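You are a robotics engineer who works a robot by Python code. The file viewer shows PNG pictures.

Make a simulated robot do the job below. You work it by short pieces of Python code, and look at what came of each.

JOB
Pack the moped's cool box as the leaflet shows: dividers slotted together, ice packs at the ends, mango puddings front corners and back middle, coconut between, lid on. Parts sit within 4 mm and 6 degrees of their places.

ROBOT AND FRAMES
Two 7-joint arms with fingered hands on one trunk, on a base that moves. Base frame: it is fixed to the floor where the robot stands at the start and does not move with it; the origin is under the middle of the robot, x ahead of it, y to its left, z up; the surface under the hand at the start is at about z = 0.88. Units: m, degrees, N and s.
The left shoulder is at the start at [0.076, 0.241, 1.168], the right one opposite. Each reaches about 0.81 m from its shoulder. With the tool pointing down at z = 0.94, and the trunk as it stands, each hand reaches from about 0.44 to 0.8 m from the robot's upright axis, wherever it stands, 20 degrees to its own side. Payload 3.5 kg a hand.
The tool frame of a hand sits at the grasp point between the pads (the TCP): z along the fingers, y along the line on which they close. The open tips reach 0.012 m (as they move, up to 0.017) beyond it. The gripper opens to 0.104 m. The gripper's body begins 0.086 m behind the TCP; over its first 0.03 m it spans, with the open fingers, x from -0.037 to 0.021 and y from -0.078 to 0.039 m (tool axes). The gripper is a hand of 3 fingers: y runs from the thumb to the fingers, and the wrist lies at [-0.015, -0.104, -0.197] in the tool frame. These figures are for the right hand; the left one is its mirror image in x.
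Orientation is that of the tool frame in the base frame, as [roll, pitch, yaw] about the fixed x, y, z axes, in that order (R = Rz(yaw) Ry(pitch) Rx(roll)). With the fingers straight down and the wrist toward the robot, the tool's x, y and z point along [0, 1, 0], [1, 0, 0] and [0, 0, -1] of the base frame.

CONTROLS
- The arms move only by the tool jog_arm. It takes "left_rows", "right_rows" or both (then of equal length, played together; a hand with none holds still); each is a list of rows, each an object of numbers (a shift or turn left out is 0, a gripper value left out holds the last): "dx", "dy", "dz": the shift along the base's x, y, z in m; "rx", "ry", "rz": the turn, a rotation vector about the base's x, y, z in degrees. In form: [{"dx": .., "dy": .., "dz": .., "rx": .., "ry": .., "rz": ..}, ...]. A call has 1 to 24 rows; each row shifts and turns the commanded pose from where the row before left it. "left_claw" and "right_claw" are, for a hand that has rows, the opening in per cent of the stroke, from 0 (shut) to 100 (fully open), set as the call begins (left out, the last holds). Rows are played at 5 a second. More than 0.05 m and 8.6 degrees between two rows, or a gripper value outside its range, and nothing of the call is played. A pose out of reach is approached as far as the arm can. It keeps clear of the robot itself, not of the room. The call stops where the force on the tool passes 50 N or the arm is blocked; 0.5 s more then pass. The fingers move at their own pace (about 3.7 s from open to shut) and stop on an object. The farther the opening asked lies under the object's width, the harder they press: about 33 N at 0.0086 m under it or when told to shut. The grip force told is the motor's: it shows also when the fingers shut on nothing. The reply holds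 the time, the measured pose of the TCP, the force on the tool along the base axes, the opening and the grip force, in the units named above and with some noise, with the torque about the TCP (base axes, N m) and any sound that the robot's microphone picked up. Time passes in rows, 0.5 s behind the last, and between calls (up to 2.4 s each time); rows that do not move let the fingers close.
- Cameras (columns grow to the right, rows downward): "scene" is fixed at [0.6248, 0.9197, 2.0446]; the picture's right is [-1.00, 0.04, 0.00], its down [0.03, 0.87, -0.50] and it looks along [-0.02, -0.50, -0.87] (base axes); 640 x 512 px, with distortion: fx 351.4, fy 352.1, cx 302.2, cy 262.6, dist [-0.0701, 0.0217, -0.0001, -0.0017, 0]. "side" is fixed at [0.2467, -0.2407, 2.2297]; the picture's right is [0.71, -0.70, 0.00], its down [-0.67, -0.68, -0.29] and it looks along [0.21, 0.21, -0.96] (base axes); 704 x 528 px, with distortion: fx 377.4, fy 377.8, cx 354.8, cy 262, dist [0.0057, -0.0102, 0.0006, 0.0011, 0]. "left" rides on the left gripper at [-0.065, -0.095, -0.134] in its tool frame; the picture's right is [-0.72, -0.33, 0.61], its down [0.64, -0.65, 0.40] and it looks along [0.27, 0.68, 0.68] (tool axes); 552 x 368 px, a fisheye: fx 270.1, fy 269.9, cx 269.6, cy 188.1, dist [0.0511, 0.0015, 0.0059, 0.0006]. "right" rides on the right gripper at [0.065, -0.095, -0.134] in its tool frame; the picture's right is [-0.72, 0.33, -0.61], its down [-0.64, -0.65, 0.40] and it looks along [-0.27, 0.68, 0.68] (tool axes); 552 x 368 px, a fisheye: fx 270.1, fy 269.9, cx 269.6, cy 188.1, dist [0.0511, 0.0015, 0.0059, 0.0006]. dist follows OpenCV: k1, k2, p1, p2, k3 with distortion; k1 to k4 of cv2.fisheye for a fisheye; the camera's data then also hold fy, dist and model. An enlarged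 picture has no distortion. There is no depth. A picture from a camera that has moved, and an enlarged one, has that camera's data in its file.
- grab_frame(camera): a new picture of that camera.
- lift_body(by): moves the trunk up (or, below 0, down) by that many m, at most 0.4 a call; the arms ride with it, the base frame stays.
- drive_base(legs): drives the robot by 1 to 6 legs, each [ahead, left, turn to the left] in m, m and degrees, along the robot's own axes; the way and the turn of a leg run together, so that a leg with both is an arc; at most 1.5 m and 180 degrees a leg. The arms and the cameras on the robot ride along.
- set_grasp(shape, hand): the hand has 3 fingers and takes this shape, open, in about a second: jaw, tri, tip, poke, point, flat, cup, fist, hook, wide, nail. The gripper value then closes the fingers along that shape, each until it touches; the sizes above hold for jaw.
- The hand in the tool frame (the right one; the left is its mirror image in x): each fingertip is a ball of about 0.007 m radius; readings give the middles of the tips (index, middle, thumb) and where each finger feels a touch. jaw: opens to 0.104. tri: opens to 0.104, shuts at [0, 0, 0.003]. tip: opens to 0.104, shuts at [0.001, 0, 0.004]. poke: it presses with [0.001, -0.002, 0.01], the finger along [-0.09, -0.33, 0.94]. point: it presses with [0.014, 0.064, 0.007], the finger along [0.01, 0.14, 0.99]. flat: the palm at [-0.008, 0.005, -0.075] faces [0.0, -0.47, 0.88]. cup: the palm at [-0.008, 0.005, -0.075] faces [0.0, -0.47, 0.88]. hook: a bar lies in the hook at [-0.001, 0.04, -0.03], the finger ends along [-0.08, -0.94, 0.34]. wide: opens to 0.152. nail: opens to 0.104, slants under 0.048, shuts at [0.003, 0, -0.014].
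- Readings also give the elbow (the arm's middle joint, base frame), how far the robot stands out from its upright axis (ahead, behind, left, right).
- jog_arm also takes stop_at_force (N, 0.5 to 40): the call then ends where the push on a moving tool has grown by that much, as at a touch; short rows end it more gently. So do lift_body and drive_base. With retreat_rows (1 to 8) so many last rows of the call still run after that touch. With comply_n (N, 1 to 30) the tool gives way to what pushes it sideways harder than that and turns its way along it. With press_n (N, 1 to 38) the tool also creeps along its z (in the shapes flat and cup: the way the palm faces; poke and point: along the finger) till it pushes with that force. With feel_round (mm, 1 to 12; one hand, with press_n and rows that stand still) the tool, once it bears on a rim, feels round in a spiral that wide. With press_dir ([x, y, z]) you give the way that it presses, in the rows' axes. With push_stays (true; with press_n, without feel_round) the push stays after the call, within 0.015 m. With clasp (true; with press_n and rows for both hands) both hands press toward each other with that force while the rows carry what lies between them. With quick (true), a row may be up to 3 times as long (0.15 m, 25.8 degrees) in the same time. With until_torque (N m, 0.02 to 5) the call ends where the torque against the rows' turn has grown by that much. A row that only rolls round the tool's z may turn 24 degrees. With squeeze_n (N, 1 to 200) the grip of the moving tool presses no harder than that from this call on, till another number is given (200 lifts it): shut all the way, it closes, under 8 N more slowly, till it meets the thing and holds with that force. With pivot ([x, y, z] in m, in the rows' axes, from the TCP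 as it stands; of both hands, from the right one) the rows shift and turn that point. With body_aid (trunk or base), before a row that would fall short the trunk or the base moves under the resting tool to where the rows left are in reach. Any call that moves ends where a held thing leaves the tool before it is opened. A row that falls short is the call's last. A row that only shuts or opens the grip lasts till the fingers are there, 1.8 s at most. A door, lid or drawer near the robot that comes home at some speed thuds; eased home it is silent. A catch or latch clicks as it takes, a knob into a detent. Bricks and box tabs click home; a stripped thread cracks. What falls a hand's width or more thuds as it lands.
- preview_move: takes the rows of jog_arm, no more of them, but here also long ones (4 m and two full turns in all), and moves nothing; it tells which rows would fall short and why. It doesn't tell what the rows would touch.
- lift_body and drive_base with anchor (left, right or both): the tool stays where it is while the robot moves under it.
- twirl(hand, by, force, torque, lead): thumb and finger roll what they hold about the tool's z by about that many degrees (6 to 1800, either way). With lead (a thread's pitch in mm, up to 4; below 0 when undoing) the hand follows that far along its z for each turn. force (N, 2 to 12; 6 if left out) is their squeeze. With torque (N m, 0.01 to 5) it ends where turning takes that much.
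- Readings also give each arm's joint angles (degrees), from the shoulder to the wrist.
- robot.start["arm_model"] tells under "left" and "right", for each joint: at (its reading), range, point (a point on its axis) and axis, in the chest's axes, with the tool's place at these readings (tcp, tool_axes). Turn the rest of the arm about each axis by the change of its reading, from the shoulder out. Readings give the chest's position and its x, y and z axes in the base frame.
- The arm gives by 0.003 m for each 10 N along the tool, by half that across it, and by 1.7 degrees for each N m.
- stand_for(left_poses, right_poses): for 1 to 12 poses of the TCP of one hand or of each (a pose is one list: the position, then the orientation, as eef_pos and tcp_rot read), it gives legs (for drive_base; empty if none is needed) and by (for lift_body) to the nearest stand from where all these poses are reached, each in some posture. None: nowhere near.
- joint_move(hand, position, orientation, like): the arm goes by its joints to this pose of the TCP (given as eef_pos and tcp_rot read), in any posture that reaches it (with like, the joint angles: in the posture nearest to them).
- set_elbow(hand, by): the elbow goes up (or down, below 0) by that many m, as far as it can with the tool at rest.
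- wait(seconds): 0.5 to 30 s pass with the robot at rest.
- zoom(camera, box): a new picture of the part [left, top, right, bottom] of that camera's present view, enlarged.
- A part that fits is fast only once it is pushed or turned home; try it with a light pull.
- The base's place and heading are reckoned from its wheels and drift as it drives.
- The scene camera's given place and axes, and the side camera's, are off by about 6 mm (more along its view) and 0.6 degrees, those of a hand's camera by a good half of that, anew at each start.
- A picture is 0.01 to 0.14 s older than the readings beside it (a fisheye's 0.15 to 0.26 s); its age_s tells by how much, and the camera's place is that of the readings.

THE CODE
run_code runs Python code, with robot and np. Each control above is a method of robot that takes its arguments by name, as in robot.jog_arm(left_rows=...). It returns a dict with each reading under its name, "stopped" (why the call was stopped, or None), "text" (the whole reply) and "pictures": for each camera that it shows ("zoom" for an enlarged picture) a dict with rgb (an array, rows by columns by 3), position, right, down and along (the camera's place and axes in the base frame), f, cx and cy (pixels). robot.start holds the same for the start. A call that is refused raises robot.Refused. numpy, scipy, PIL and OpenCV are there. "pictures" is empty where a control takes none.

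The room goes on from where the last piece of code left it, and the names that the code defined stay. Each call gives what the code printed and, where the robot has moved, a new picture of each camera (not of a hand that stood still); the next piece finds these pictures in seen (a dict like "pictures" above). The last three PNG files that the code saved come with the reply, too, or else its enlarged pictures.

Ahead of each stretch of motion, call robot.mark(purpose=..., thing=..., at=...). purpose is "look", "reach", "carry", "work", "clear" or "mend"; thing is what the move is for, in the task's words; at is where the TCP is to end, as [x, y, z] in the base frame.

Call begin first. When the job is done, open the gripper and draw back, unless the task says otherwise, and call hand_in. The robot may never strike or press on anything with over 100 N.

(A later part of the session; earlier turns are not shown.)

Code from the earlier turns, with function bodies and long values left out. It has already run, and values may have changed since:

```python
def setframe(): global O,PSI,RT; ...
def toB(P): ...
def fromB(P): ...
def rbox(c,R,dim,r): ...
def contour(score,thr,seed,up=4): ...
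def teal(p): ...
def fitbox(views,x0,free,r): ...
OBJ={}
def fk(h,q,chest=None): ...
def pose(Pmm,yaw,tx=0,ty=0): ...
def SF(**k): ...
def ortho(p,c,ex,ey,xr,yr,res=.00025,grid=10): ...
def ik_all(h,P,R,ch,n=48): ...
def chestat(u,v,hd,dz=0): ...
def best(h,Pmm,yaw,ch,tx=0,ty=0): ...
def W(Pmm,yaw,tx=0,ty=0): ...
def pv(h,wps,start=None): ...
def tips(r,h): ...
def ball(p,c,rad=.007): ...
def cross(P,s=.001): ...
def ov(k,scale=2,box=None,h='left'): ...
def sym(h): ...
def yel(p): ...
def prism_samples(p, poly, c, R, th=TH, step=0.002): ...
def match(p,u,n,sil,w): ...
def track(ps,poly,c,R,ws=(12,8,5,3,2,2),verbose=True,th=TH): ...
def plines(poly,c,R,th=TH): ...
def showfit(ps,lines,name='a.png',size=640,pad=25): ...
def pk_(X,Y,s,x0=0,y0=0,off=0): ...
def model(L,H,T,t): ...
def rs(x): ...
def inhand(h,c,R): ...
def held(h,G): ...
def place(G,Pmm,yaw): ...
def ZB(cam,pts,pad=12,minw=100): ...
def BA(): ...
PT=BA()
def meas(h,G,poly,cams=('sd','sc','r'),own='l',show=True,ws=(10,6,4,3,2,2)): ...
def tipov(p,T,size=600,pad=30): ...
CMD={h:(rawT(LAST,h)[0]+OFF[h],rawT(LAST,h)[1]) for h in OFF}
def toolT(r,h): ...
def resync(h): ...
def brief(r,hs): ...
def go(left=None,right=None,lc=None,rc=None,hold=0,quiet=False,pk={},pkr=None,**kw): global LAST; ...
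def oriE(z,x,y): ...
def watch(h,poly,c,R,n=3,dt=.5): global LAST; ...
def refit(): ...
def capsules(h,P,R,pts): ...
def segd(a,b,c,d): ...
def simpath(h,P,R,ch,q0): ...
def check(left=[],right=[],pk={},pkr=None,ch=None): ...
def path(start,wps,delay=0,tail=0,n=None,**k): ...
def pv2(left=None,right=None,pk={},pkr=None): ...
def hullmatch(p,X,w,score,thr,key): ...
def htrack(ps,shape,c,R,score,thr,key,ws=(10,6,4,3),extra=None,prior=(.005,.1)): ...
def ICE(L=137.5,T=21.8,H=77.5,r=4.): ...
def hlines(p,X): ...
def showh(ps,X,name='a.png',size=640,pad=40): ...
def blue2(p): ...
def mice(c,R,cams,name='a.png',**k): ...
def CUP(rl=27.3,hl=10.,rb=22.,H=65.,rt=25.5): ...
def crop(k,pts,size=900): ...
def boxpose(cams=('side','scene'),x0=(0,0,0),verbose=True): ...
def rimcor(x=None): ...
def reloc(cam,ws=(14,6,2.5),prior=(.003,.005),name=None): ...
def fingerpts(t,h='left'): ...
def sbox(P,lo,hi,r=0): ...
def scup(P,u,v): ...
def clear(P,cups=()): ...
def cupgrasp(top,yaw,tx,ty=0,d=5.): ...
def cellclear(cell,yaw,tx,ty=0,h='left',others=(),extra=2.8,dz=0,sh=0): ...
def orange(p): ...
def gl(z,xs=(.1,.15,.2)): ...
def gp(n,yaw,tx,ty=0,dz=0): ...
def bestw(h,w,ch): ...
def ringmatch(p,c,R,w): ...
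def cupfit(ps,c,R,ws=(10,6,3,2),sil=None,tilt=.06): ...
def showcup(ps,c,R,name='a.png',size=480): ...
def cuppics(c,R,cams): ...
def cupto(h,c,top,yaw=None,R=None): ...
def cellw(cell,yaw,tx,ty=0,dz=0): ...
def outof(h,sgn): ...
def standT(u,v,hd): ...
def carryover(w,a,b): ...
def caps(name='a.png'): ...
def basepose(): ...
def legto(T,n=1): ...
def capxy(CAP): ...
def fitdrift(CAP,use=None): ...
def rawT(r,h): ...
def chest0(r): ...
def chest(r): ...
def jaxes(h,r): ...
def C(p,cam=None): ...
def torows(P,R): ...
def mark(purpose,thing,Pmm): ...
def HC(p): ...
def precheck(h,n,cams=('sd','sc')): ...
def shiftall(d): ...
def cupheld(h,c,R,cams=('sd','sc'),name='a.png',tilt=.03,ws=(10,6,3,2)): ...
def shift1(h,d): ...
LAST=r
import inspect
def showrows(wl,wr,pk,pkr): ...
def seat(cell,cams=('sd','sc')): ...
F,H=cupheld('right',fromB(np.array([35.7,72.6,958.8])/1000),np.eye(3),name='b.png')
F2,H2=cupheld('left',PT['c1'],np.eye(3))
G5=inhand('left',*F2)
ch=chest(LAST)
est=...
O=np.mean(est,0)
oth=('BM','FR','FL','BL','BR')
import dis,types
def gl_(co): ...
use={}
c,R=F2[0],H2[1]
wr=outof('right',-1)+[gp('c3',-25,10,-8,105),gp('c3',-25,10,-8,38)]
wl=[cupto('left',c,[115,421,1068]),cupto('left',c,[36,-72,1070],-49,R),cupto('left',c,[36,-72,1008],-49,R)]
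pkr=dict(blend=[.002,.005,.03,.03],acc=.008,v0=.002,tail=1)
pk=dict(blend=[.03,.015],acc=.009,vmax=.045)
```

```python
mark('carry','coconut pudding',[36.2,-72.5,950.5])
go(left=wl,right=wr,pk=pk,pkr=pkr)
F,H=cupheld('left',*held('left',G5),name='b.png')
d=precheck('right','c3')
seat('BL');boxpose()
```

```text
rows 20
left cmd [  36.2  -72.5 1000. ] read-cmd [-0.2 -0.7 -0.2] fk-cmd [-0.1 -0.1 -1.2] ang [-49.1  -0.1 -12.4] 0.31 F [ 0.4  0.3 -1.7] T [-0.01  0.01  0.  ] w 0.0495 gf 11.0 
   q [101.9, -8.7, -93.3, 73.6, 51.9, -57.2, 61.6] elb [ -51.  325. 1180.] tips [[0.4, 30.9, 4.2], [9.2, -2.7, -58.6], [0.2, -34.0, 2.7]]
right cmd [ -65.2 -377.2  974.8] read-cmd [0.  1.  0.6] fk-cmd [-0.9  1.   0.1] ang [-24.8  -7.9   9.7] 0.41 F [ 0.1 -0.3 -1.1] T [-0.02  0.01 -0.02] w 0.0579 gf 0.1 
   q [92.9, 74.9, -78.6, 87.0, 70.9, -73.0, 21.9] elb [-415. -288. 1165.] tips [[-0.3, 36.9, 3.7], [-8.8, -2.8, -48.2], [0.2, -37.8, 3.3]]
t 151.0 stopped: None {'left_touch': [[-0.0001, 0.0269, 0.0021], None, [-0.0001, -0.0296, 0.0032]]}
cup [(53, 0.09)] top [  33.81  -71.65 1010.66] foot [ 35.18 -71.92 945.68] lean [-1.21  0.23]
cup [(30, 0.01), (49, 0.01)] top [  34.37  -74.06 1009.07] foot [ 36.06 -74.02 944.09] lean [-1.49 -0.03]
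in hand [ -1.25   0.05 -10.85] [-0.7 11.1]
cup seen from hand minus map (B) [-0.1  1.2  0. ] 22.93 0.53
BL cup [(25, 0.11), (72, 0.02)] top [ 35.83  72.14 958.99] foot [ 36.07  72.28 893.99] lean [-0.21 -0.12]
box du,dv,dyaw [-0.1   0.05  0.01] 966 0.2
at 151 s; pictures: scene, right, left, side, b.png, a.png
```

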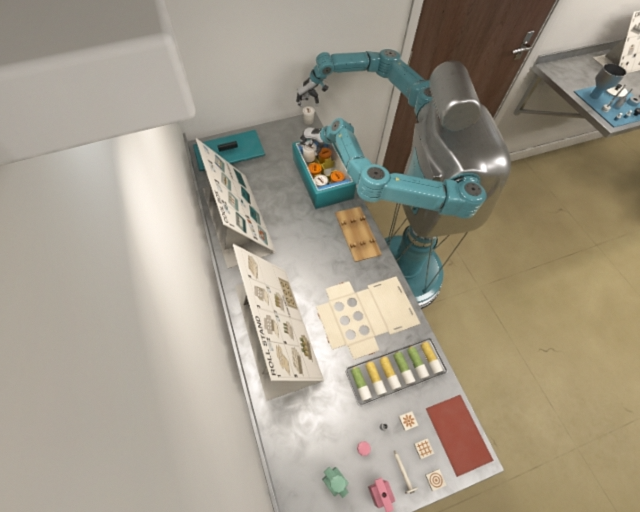

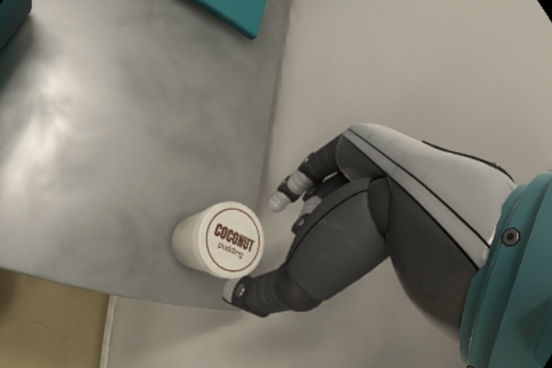

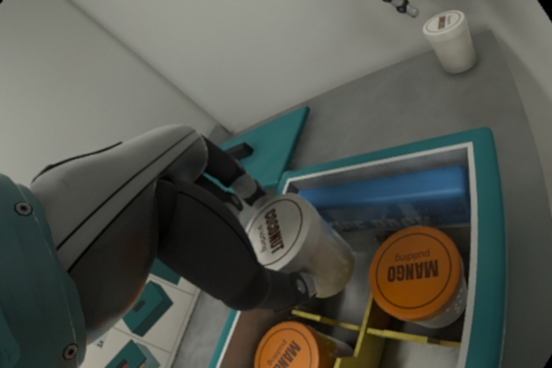

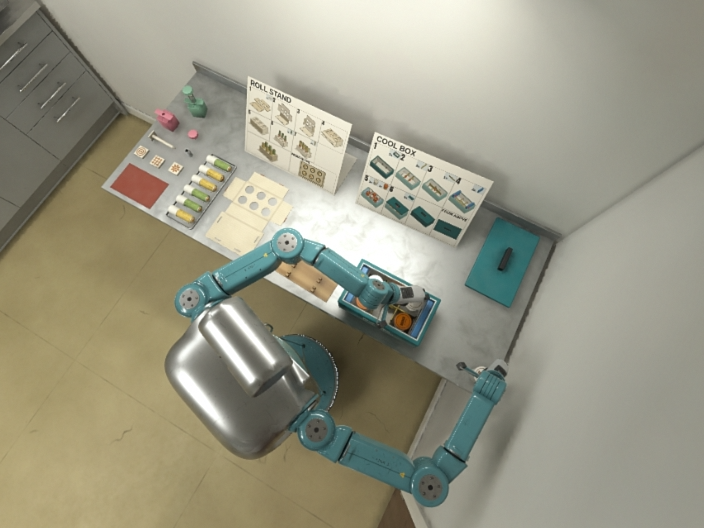

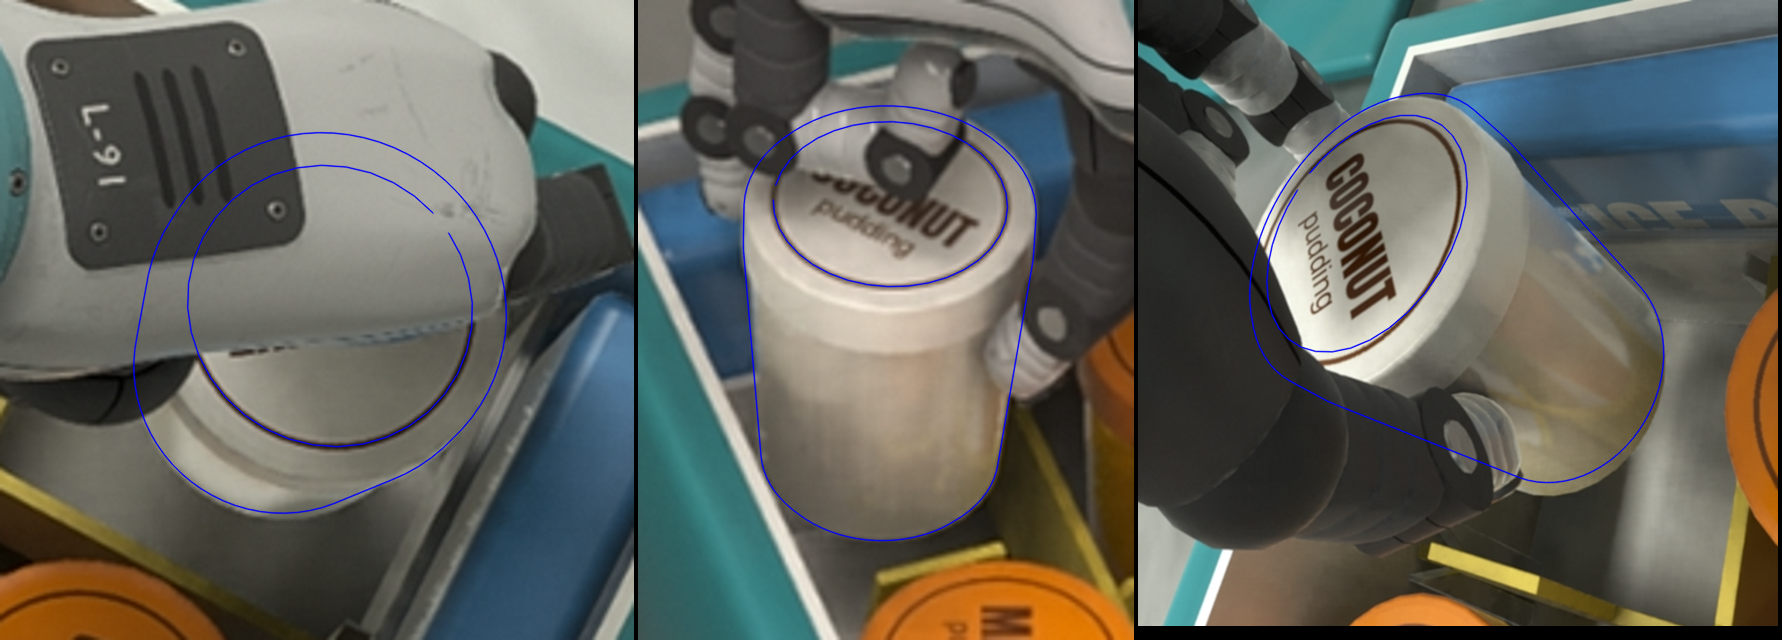

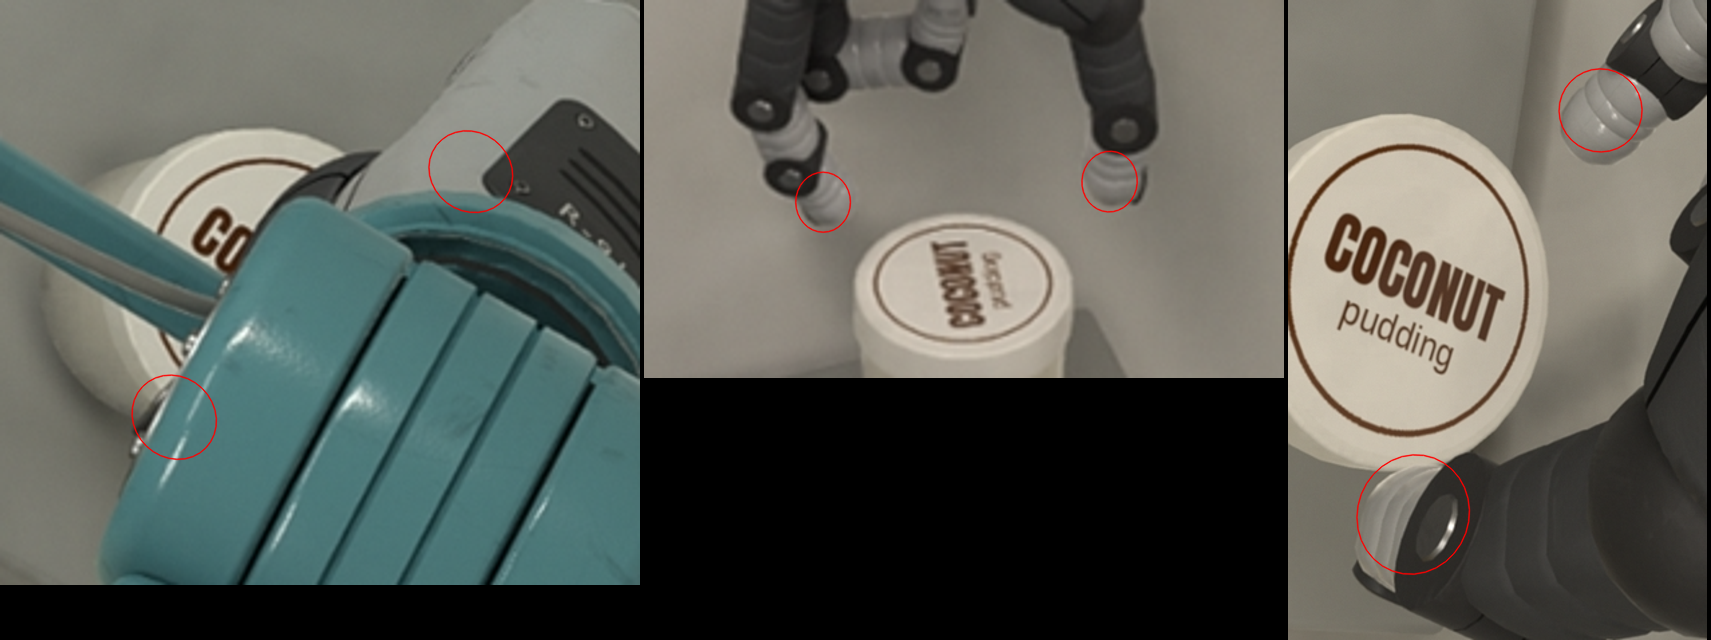

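```python
shift1('right',d)
c=F[0];R=H[1]
wl=[cupto('left',c,[35.3,-72.3,990],-49,R),cupto('left',c,[35.6,-72.7,958.3],-49,R)]
wr=[gp('c3',-25,10,-8,12),gp('c3',-25,10,-8,0)]
mark('carry','coconut pudding',toB(wl[-1][0])*1000)
go(left=wl,right=wr,rc=72,pk=dict(acc=.004,vmax=.006,blend=.005,vend=.0015),pkr=dict(acc=.004,vmax=.006,blend=.006,tail=1),stop_at_force=3)
F,H=cupheld('left',fromB(np.array([35.7,-72.6,958.8])/1000),np.eye(3),name='b.png')
F2,H2=cupheld('right',PT['c3'],np.eye(3))
```

```text
rows 9
left cmd [ 37.3 -71.1 949.2] read-cmd [ 2.   0.1 -0.2] fk-cmd [1.5 0.2 0.3] ang [-49.1  -0.5 -11.5] 0.42 F [-0.1 -0.6  1.5] T [0.1  0.05 0.  ] w 0.0495 gf 11.0 
   q [94.1, -8.6, -92.9, 72.2, 45.4, -56.0, 61.0] elb [ -51.  324. 1142.] tips [[-0.2, 32.7, 3.7], [9.2, -2.7, -58.6], [0.2, -34.0, 2.7]]
right cmd [ -65.2 -377.2  936.8] read-cmd [-0.8  1.5  1. ] fk-cmd [0.4 1.7 0.9] ang [-24.8  -7.9   9.7] 0.41 F [ 0.7 -0.3 -0.4] T [ 0.02  0.02 -0.01] w 0.0742 gf 0.1 
   q [88.5, 75.0, -80.1, 87.5, 69.3, -67.6, 24.1] elb [-419. -287. 1153.] tips [[-0.1, 44.0, 3.8], [-8.8, -2.8, -48.2], [0.0, -46.4, 2.9]]
t 153.4 stopped: None {'left_touch': [[0.0003, 0.0274, 0.0026], None, [0.0006, -0.0291, 0.0041]]}
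cup [(50, 0.09)] top [ 35.08 -70.33 959.88] foot [ 35.21 -70.26 894.89] lean [-0.11 -0.07]
cup [(30, 0.09), (49, 0.03)] top [ 36.46 -72.34 958.73] foot [ 36.61 -72.18 893.73] lean [-0.14 -0.14]
in hand [ -1.27   0.07 -10.81] [-0.9 11.1]
cup [(48, 0.09)] top [ -66.28 -376.65  946.67] foot [ -66.56 -376.72  881.67] lean [0.25 0.07]
cup [(8, 0.73), (69, 0.03)] top [ -66.63 -379.57  943.04] foot [ -66.63 -379.91  878.04] lean [-0.   0.3]
in hand [-1.38 -2.92 -9.44] [-7.8 -9.7]
at 153 s; pictures: scene, right, left, side, b.png, a.png
```

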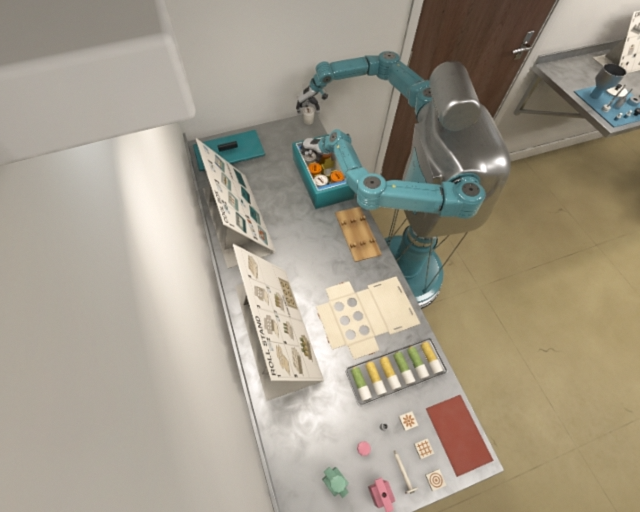

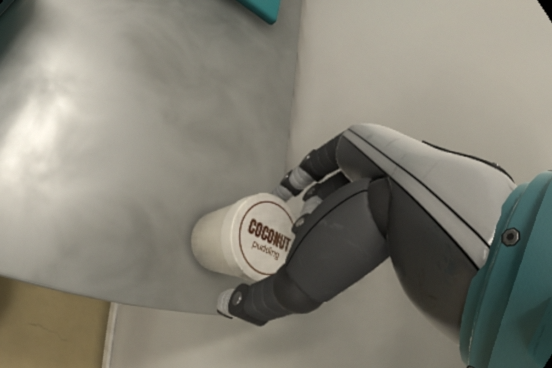

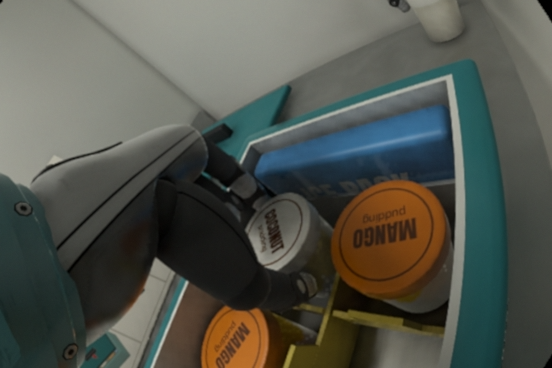

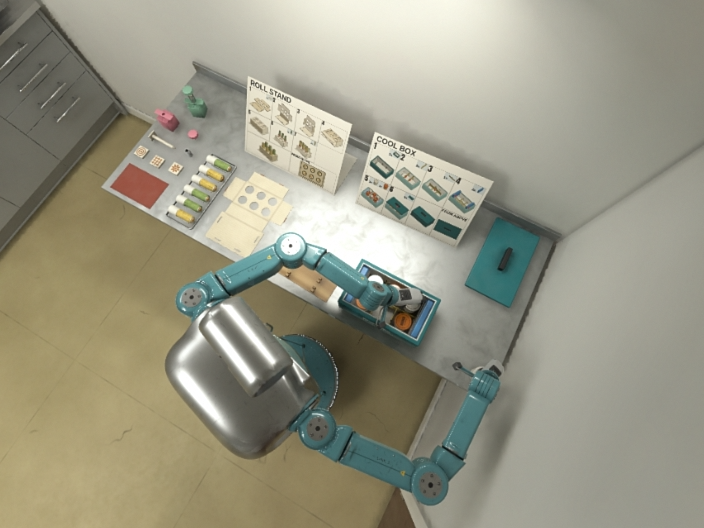

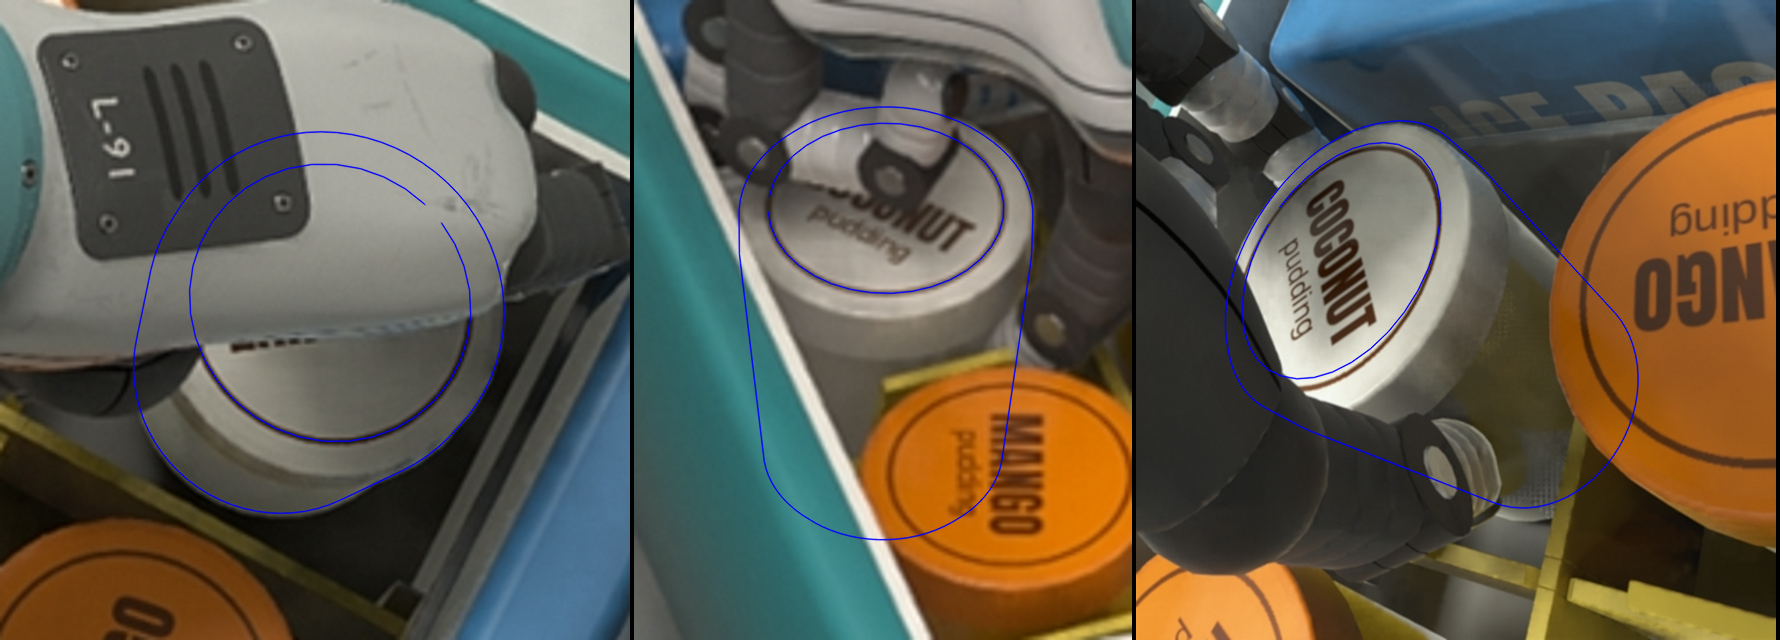

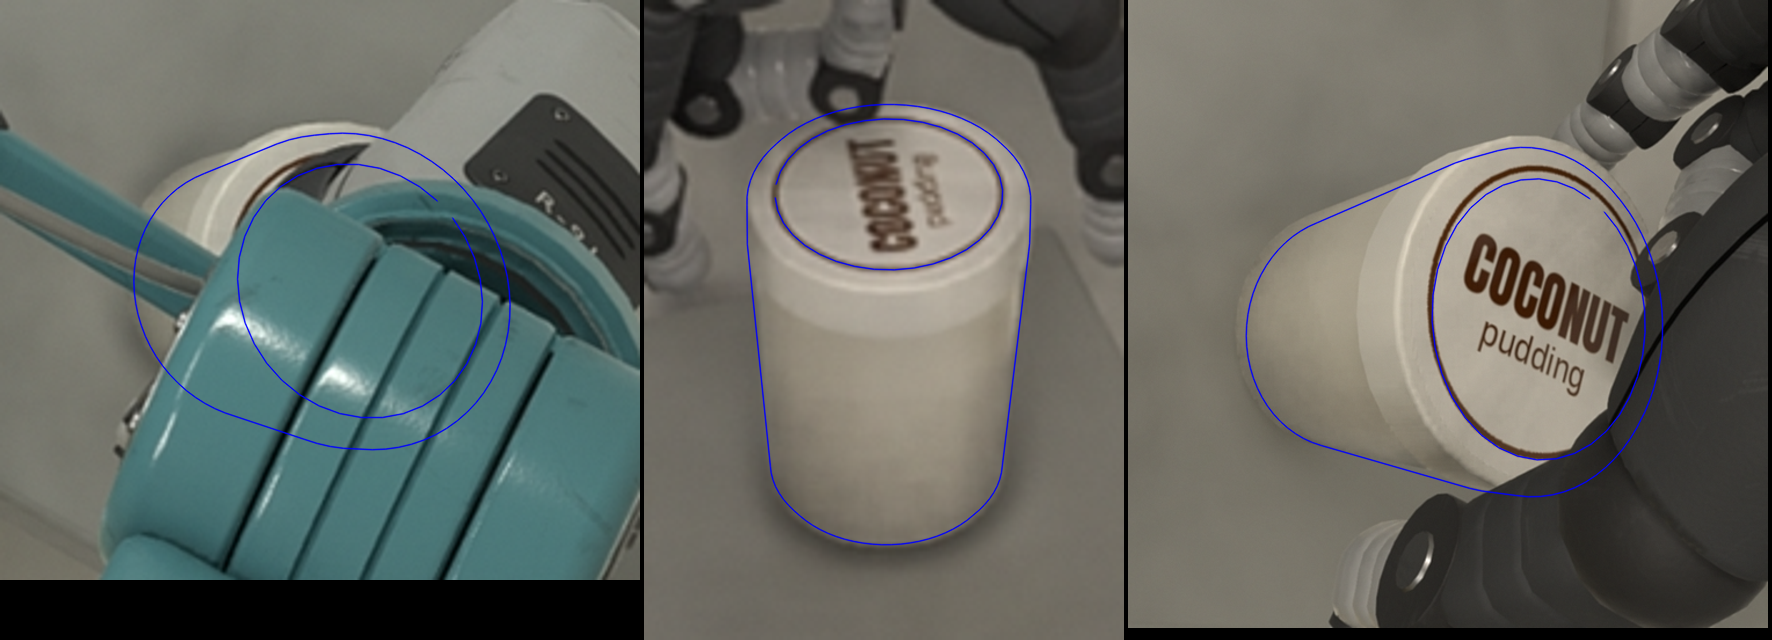

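```python
mark('reach','coconut pudding',toB(CMD['right'][0])*1000)
go(left=[],right=[],lc=56,rc=0,hold=4,squeeze_n=11)
F,H=cupheld('left',fromB(np.array([36.4,-72.4,958.8])/1000),np.eye(3),name='b.png')
F2,H2=cupheld('right',PT['c3'],np.eye(3))
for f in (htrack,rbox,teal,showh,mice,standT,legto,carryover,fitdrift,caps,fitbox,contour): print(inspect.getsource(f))
print(OBJ['lid'],OBJ['handle'])
```

```text
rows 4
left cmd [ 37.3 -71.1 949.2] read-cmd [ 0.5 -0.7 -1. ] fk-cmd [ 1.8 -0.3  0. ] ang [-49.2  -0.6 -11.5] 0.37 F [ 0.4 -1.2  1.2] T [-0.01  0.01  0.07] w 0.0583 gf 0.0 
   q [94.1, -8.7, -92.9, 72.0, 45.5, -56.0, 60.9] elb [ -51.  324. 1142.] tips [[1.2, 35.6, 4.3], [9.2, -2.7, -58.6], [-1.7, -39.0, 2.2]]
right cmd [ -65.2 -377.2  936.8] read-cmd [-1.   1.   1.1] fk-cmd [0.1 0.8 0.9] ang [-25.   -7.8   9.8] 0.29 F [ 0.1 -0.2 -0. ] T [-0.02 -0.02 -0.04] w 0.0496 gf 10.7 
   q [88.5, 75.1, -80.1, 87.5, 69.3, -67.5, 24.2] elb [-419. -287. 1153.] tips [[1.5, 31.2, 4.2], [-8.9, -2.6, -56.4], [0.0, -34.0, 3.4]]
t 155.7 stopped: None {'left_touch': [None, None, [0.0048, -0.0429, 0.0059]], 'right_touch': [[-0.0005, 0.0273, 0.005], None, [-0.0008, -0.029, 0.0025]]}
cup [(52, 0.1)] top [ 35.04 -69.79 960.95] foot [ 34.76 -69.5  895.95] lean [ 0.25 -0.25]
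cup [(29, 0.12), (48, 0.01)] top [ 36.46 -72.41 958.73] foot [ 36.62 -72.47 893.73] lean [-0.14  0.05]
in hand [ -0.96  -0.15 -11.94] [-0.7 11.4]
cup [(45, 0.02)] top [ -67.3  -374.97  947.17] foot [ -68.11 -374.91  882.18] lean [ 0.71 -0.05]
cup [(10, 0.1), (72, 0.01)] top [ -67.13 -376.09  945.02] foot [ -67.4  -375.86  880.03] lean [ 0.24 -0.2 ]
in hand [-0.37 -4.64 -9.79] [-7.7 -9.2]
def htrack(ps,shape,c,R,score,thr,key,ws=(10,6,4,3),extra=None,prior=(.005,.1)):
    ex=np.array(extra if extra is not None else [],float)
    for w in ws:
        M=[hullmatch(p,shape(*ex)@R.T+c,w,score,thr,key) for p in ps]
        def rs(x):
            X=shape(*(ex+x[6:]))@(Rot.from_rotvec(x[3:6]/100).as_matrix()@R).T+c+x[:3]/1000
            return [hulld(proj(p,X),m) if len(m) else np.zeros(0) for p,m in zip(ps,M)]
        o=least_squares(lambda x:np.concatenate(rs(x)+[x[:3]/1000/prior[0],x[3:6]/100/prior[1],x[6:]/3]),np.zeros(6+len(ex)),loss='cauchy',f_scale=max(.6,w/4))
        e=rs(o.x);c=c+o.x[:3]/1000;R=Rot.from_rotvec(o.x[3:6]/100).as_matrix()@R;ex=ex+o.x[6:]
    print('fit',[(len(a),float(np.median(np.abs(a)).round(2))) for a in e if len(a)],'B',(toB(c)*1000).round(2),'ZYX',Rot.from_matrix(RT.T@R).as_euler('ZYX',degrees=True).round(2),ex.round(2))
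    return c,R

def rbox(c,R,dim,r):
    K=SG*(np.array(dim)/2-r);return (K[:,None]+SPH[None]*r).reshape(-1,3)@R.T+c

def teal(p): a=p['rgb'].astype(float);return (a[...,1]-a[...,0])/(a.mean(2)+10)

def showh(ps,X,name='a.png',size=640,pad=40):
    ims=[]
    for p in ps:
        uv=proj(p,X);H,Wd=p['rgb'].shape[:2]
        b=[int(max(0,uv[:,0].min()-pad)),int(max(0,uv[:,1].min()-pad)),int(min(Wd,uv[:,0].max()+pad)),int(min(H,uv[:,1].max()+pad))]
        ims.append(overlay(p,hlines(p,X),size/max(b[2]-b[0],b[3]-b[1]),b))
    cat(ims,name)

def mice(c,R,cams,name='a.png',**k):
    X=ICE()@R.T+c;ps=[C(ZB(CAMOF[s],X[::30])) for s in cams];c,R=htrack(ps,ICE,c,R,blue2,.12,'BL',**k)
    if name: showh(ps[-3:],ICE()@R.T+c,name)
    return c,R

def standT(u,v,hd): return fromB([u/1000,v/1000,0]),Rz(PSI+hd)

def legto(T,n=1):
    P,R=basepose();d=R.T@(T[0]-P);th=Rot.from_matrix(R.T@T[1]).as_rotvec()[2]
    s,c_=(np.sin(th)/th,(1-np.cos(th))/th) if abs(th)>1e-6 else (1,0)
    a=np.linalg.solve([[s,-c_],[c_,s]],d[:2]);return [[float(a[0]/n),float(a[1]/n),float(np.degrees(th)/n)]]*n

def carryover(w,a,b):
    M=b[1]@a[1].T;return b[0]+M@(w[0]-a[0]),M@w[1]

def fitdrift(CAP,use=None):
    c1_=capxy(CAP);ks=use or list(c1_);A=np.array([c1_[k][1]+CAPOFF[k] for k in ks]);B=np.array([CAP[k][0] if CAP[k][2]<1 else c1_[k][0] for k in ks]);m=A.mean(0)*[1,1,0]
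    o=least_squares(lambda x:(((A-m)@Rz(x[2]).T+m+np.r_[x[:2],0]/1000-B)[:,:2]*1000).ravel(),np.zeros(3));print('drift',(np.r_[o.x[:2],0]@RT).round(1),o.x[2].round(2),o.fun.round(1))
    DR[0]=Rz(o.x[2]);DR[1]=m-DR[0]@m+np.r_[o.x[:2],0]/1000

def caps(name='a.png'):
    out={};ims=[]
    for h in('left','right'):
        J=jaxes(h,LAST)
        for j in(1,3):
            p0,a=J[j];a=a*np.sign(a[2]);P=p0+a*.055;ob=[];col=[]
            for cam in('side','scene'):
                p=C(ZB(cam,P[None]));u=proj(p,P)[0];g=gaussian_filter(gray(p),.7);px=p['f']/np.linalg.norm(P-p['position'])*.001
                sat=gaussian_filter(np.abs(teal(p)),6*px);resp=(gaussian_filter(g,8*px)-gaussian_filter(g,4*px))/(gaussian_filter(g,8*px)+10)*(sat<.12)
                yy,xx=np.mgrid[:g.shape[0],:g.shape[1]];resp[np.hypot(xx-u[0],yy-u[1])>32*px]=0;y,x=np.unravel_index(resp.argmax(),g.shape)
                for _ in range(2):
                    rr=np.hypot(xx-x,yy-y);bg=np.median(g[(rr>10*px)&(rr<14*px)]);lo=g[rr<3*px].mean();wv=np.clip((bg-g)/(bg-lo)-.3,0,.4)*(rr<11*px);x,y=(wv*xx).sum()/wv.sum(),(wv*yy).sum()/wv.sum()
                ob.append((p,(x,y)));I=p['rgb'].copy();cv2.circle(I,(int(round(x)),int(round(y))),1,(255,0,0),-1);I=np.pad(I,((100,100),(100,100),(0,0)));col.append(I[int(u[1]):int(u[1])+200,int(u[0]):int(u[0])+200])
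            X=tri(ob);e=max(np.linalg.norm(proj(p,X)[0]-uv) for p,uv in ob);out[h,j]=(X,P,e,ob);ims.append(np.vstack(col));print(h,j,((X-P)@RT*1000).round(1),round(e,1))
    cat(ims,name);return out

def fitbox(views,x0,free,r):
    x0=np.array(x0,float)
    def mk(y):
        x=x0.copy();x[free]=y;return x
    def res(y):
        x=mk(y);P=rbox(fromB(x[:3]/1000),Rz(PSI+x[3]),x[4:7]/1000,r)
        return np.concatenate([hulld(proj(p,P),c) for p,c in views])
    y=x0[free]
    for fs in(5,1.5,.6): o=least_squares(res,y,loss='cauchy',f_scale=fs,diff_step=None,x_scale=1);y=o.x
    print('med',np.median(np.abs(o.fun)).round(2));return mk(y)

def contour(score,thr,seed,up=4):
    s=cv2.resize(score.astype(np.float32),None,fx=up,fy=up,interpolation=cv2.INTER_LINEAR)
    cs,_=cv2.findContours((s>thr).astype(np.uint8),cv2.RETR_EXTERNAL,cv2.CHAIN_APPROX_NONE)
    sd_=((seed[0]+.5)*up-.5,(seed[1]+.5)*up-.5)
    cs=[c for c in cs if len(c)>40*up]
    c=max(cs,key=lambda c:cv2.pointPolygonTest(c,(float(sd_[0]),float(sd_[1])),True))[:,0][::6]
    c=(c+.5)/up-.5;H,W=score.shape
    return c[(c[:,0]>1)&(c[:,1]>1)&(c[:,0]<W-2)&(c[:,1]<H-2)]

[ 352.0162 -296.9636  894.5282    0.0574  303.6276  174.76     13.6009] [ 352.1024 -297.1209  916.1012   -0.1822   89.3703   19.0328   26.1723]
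at 156 s; pictures: scene, right, left, side, b.png, a.png
```

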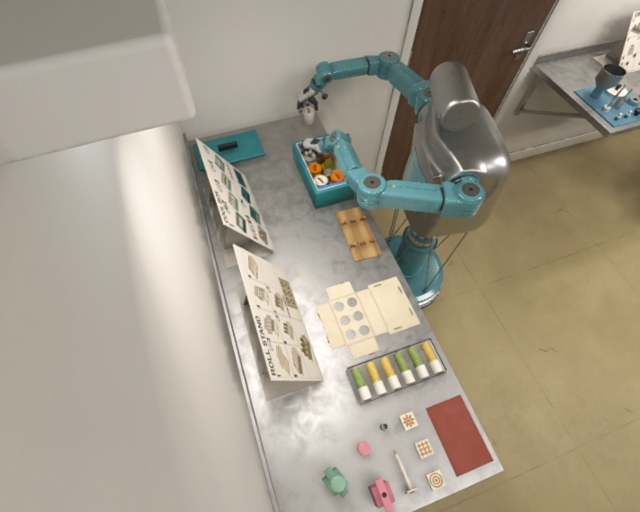

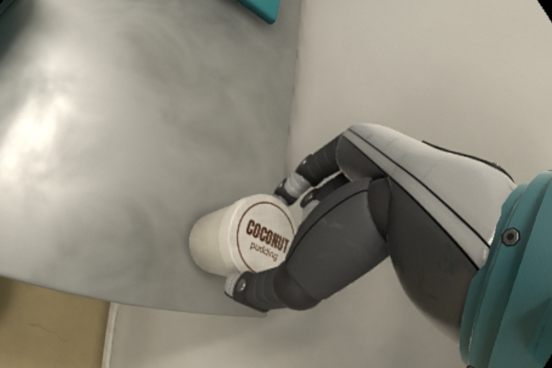

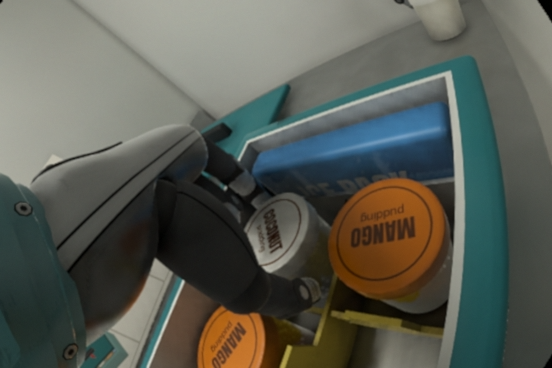

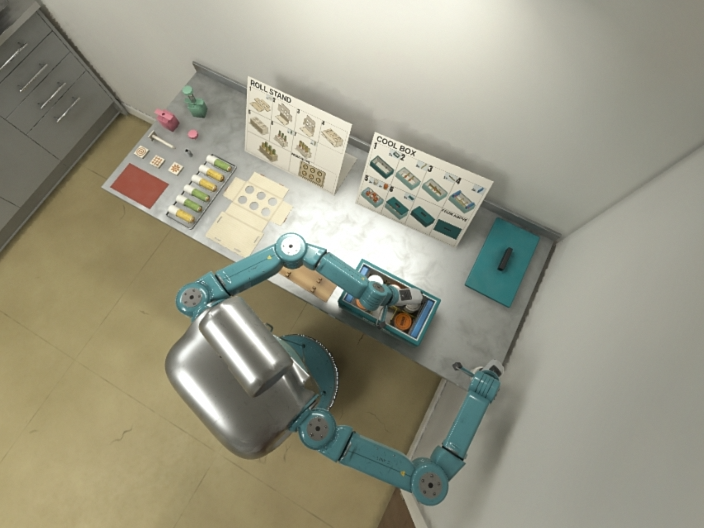

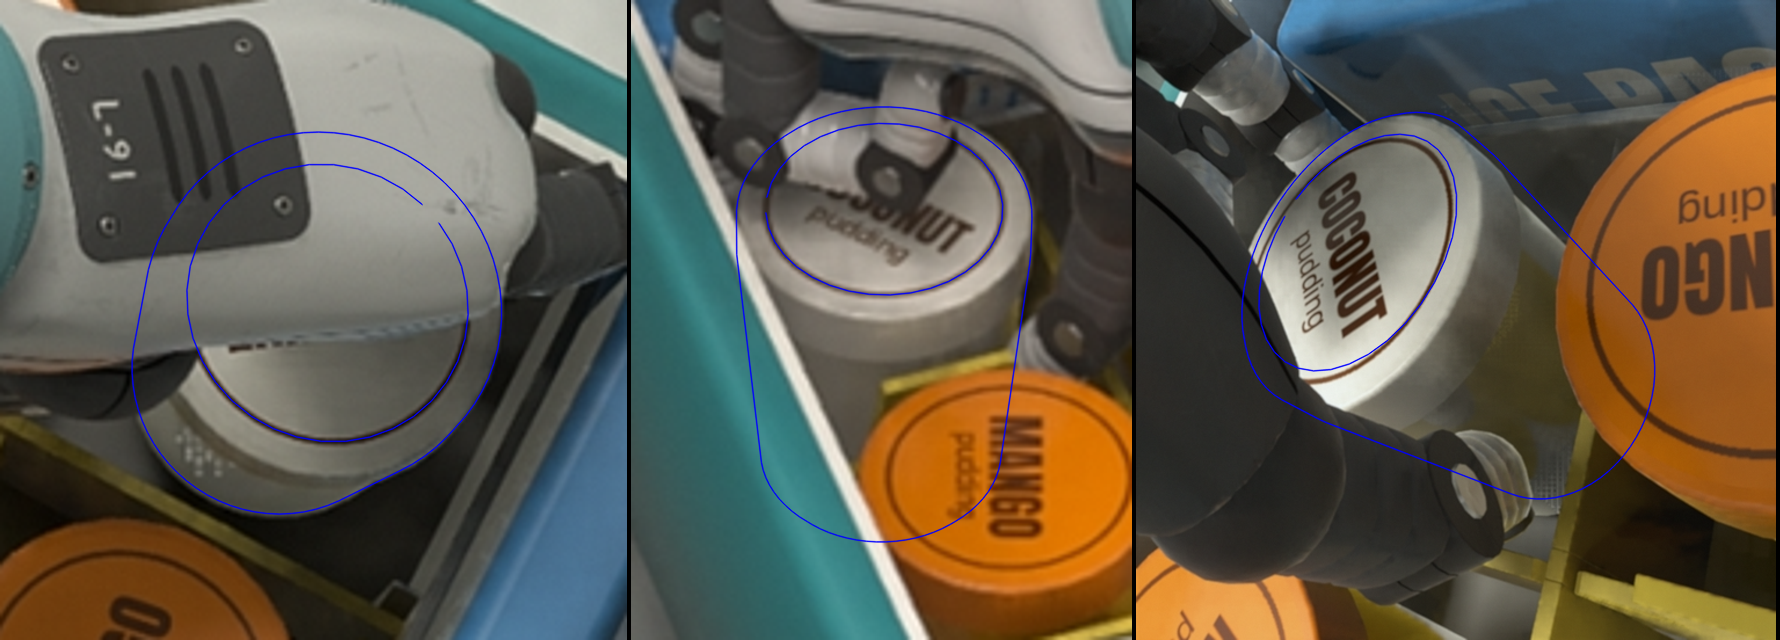

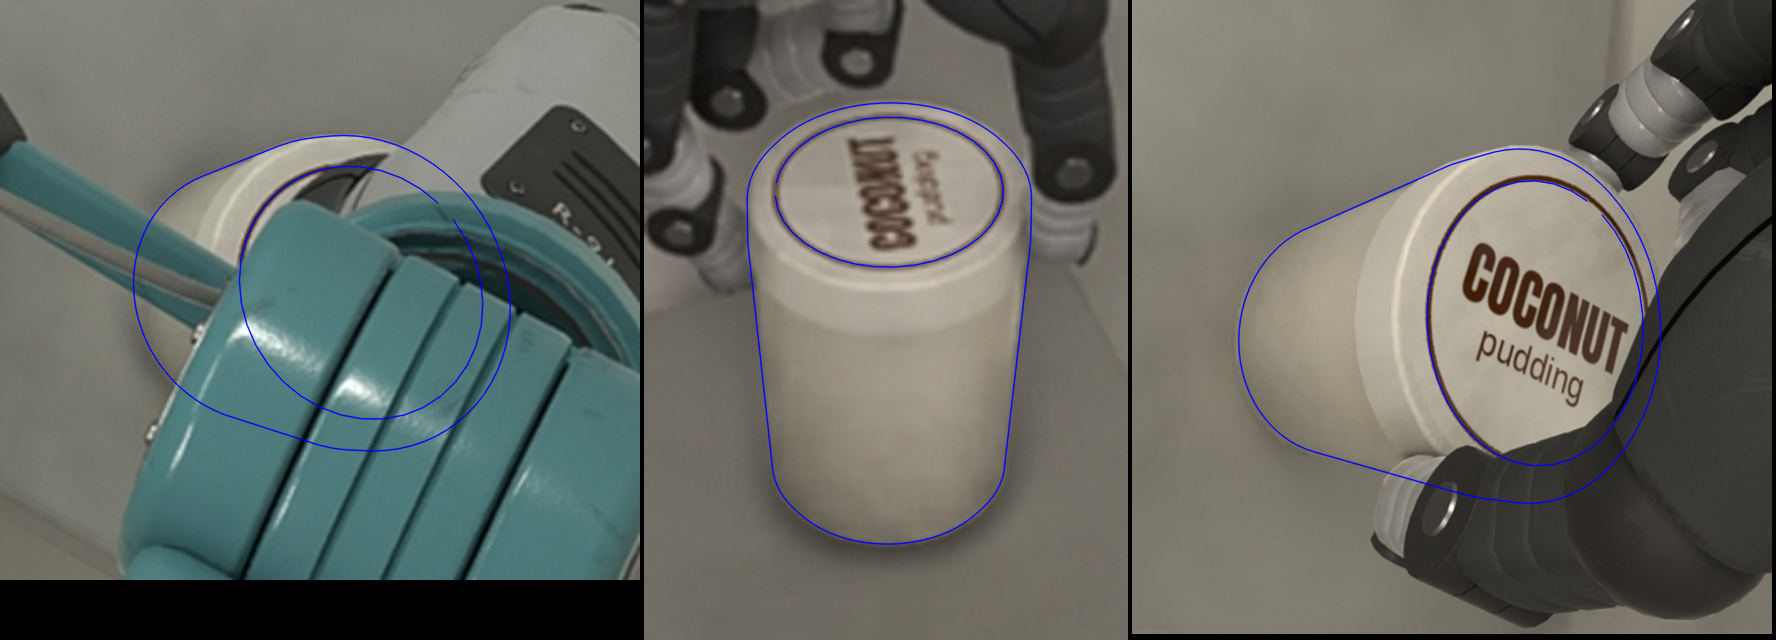

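```python
G6=inhand('right',F2[0],H2[1])
c,R=F2[0],H2[1]
P0,A0=CMD['left']
wl=[(P0+[0,0,.006],A0)]+outof('left',-1)[1:]+[W([10,380,1060],-35,-10)]
wr=[cupto('right',c,[-66,-372,1068]),cupto('right',c,[-35.5,-.5,1070],-51,R),cupto('right',c,[-35.5,-.5,1009],-51,R)]
pk=dict(blend=[.002,.005,.03],acc=.009,v0=.002,vmax=.045,tail=3);pkr=dict(blend=[.03,.015],acc=.008,delay=0)
check(left=wl,right=wr,pk=pk,pkr=pkr);pv2(wl,wr,pk,pkr);showrows(wl,wr,pk,pkr)
```

```text
0 gap 188 (5, 8) wall 30 margins 14 47 elbows [ -44.  326. 1144.] [-398. -291. 1153.]
1 gap 188 (5, 8) wall 30 margins 14 47 elbows [ -44.  326. 1148.] [-398. -292. 1156.]
2 gap 188 (5, 8) wall 31 margins 14 46 elbows [ -42.  329. 1158.] [-398. -292. 1162.]
3 gap 187 (5, 8) wall 31 margins 15 44 elbows [ -41.  330. 1173.] [-397. -292. 1170.]
4 gap 185 (5, 8) wall 32 margins 15 39 elbows [ -41.  332. 1193.] [-395. -291. 1169.]
5 gap 206 (5, 8) wall 33 margins 20 34 elbows [ -32.  356. 1213.] [-390. -291. 1172.]
6 gap 237 (5, 8) wall 43 margins 28 28 elbows [ -19.  395. 1220.] [-383. -290. 1177.]
7 gap 237 (5, 8) wall 77 margins 35 23 elbows [ -12.  434. 1225.] [-376. -289. 1173.]
8 gap 237 (5, 8) wall 89 margins 32 18 elbows [ -10.  473. 1228.] [-365. -287. 1166.]
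9 gap 236 (5, 8) wall 93 margins 24 12 elbows [ -13.  512. 1229.] [-349. -283. 1161.]
10 gap 237 (5, 8) wall 98 margins 17 10 elbows [ -20.  553. 1227.] [-334. -278. 1171.]
11 gap 238 (5, 8) wall 105 margins 11 8 elbows [ -34.  595. 1222.] [-316. -271. 1184.]
12 gap 240 (5, 8) wall 116 margins 6 7 elbows [ -55.  636. 1212.] [-294. -260. 1197.]
13 gap 240 (5, 8) wall 131 margins 2 5 elbows [ -81.  674. 1198.] [-271. -245. 1211.]
14 gap 233 (5, 8) wall 151 margins -0 4 elbows [-111.  703. 1202.] [-247. -225. 1225.]
15 gap 222 (5, 8) wall 172 margins -2 4 elbows [-133.  722. 1189.] [-225. -204. 1236.]
16 gap 210 (5, 8) wall 192 margins -2 3 elbows [-148.  732. 1181.] [-209. -184. 1242.]
17 gap 210 (5, 8) wall 193 margins -2 8 elbows [-156.  737. 1176.] [-208. -183. 1245.]
18 gap 209 (5, 8) wall 192 margins -2 9 elbows [-156.  737. 1176.] [-206. -184. 1235.]
19 gap 207 (6, 8) wall 191 margins -2 9 elbows [-156.  737. 1176.] [-204. -185. 1228.]
20 gap 206 (6, 8) wall 191 margins -2 10 elbows [-156.  737. 1176.] [-204. -185. 1224.]
20 ['left hand would fall short: row 15, 16 (row 15: joint 4 at its end (1 is at the shoulder); short by 0.025 m and 1.0 degrees; the last pose is in reach with the trunk moved by -0.1 m; with body_aid the robot looks for a place from which the rows are in reach)']
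[[  37.3  -71.1  949.2  -65.2 -377.2  936.8]
 [  37.1  -71.   955.2  -65.1 -377.   942.9]
 [  34.8  -68.3  968.8  -65.  -376.6  954.5]
 [  34.   -67.3  991.   -64.8 -376.   971.7]
 [  32.8  -65.6 1021.3  -64.6 -375.3  994.5]
 [  30.7  -39.3 1045.   -64.4 -374.3 1022.8]
 [  28.6    3.4 1046.7  -63.4 -364.2 1053.8]
 [  26.5   46.1 1048.2  -60.4 -328.1 1060. ]
 [  24.4   88.8 1049.7  -57.4 -290.8 1060.2]
 [  22.3  131.5 1051.2  -54.4 -253.4 1060.4]
 [  20.2  174.3 1052.7  -51.3 -216.  1060.6]
 [  18.1  217.  1054.2  -48.3 -178.7 1060.8]
 [  16.   259.7 1055.7  -45.3 -141.3 1061. ]
 [  14.   299.8 1057.2  -42.3 -103.9 1061.2]
 [  12.4  332.1 1058.3  -39.3  -66.6 1061.4]
 [  11.2  356.1 1059.2  -36.5  -32.9 1061.6]
 [  10.4  372.1 1059.7  -34.4   -5.8 1057.7]
 [  10.   380.  1060.   -34.1   -2.4 1035.8]
 [  10.   380.  1060.   -34.1   -2.4 1018.5]
 [  10.   380.  1060.   -34.1   -2.4 1006.9]
 [  10.   380.  1060.   -34.1   -2.4 1000.8]]
at 156 s; pictures: scene, side
```

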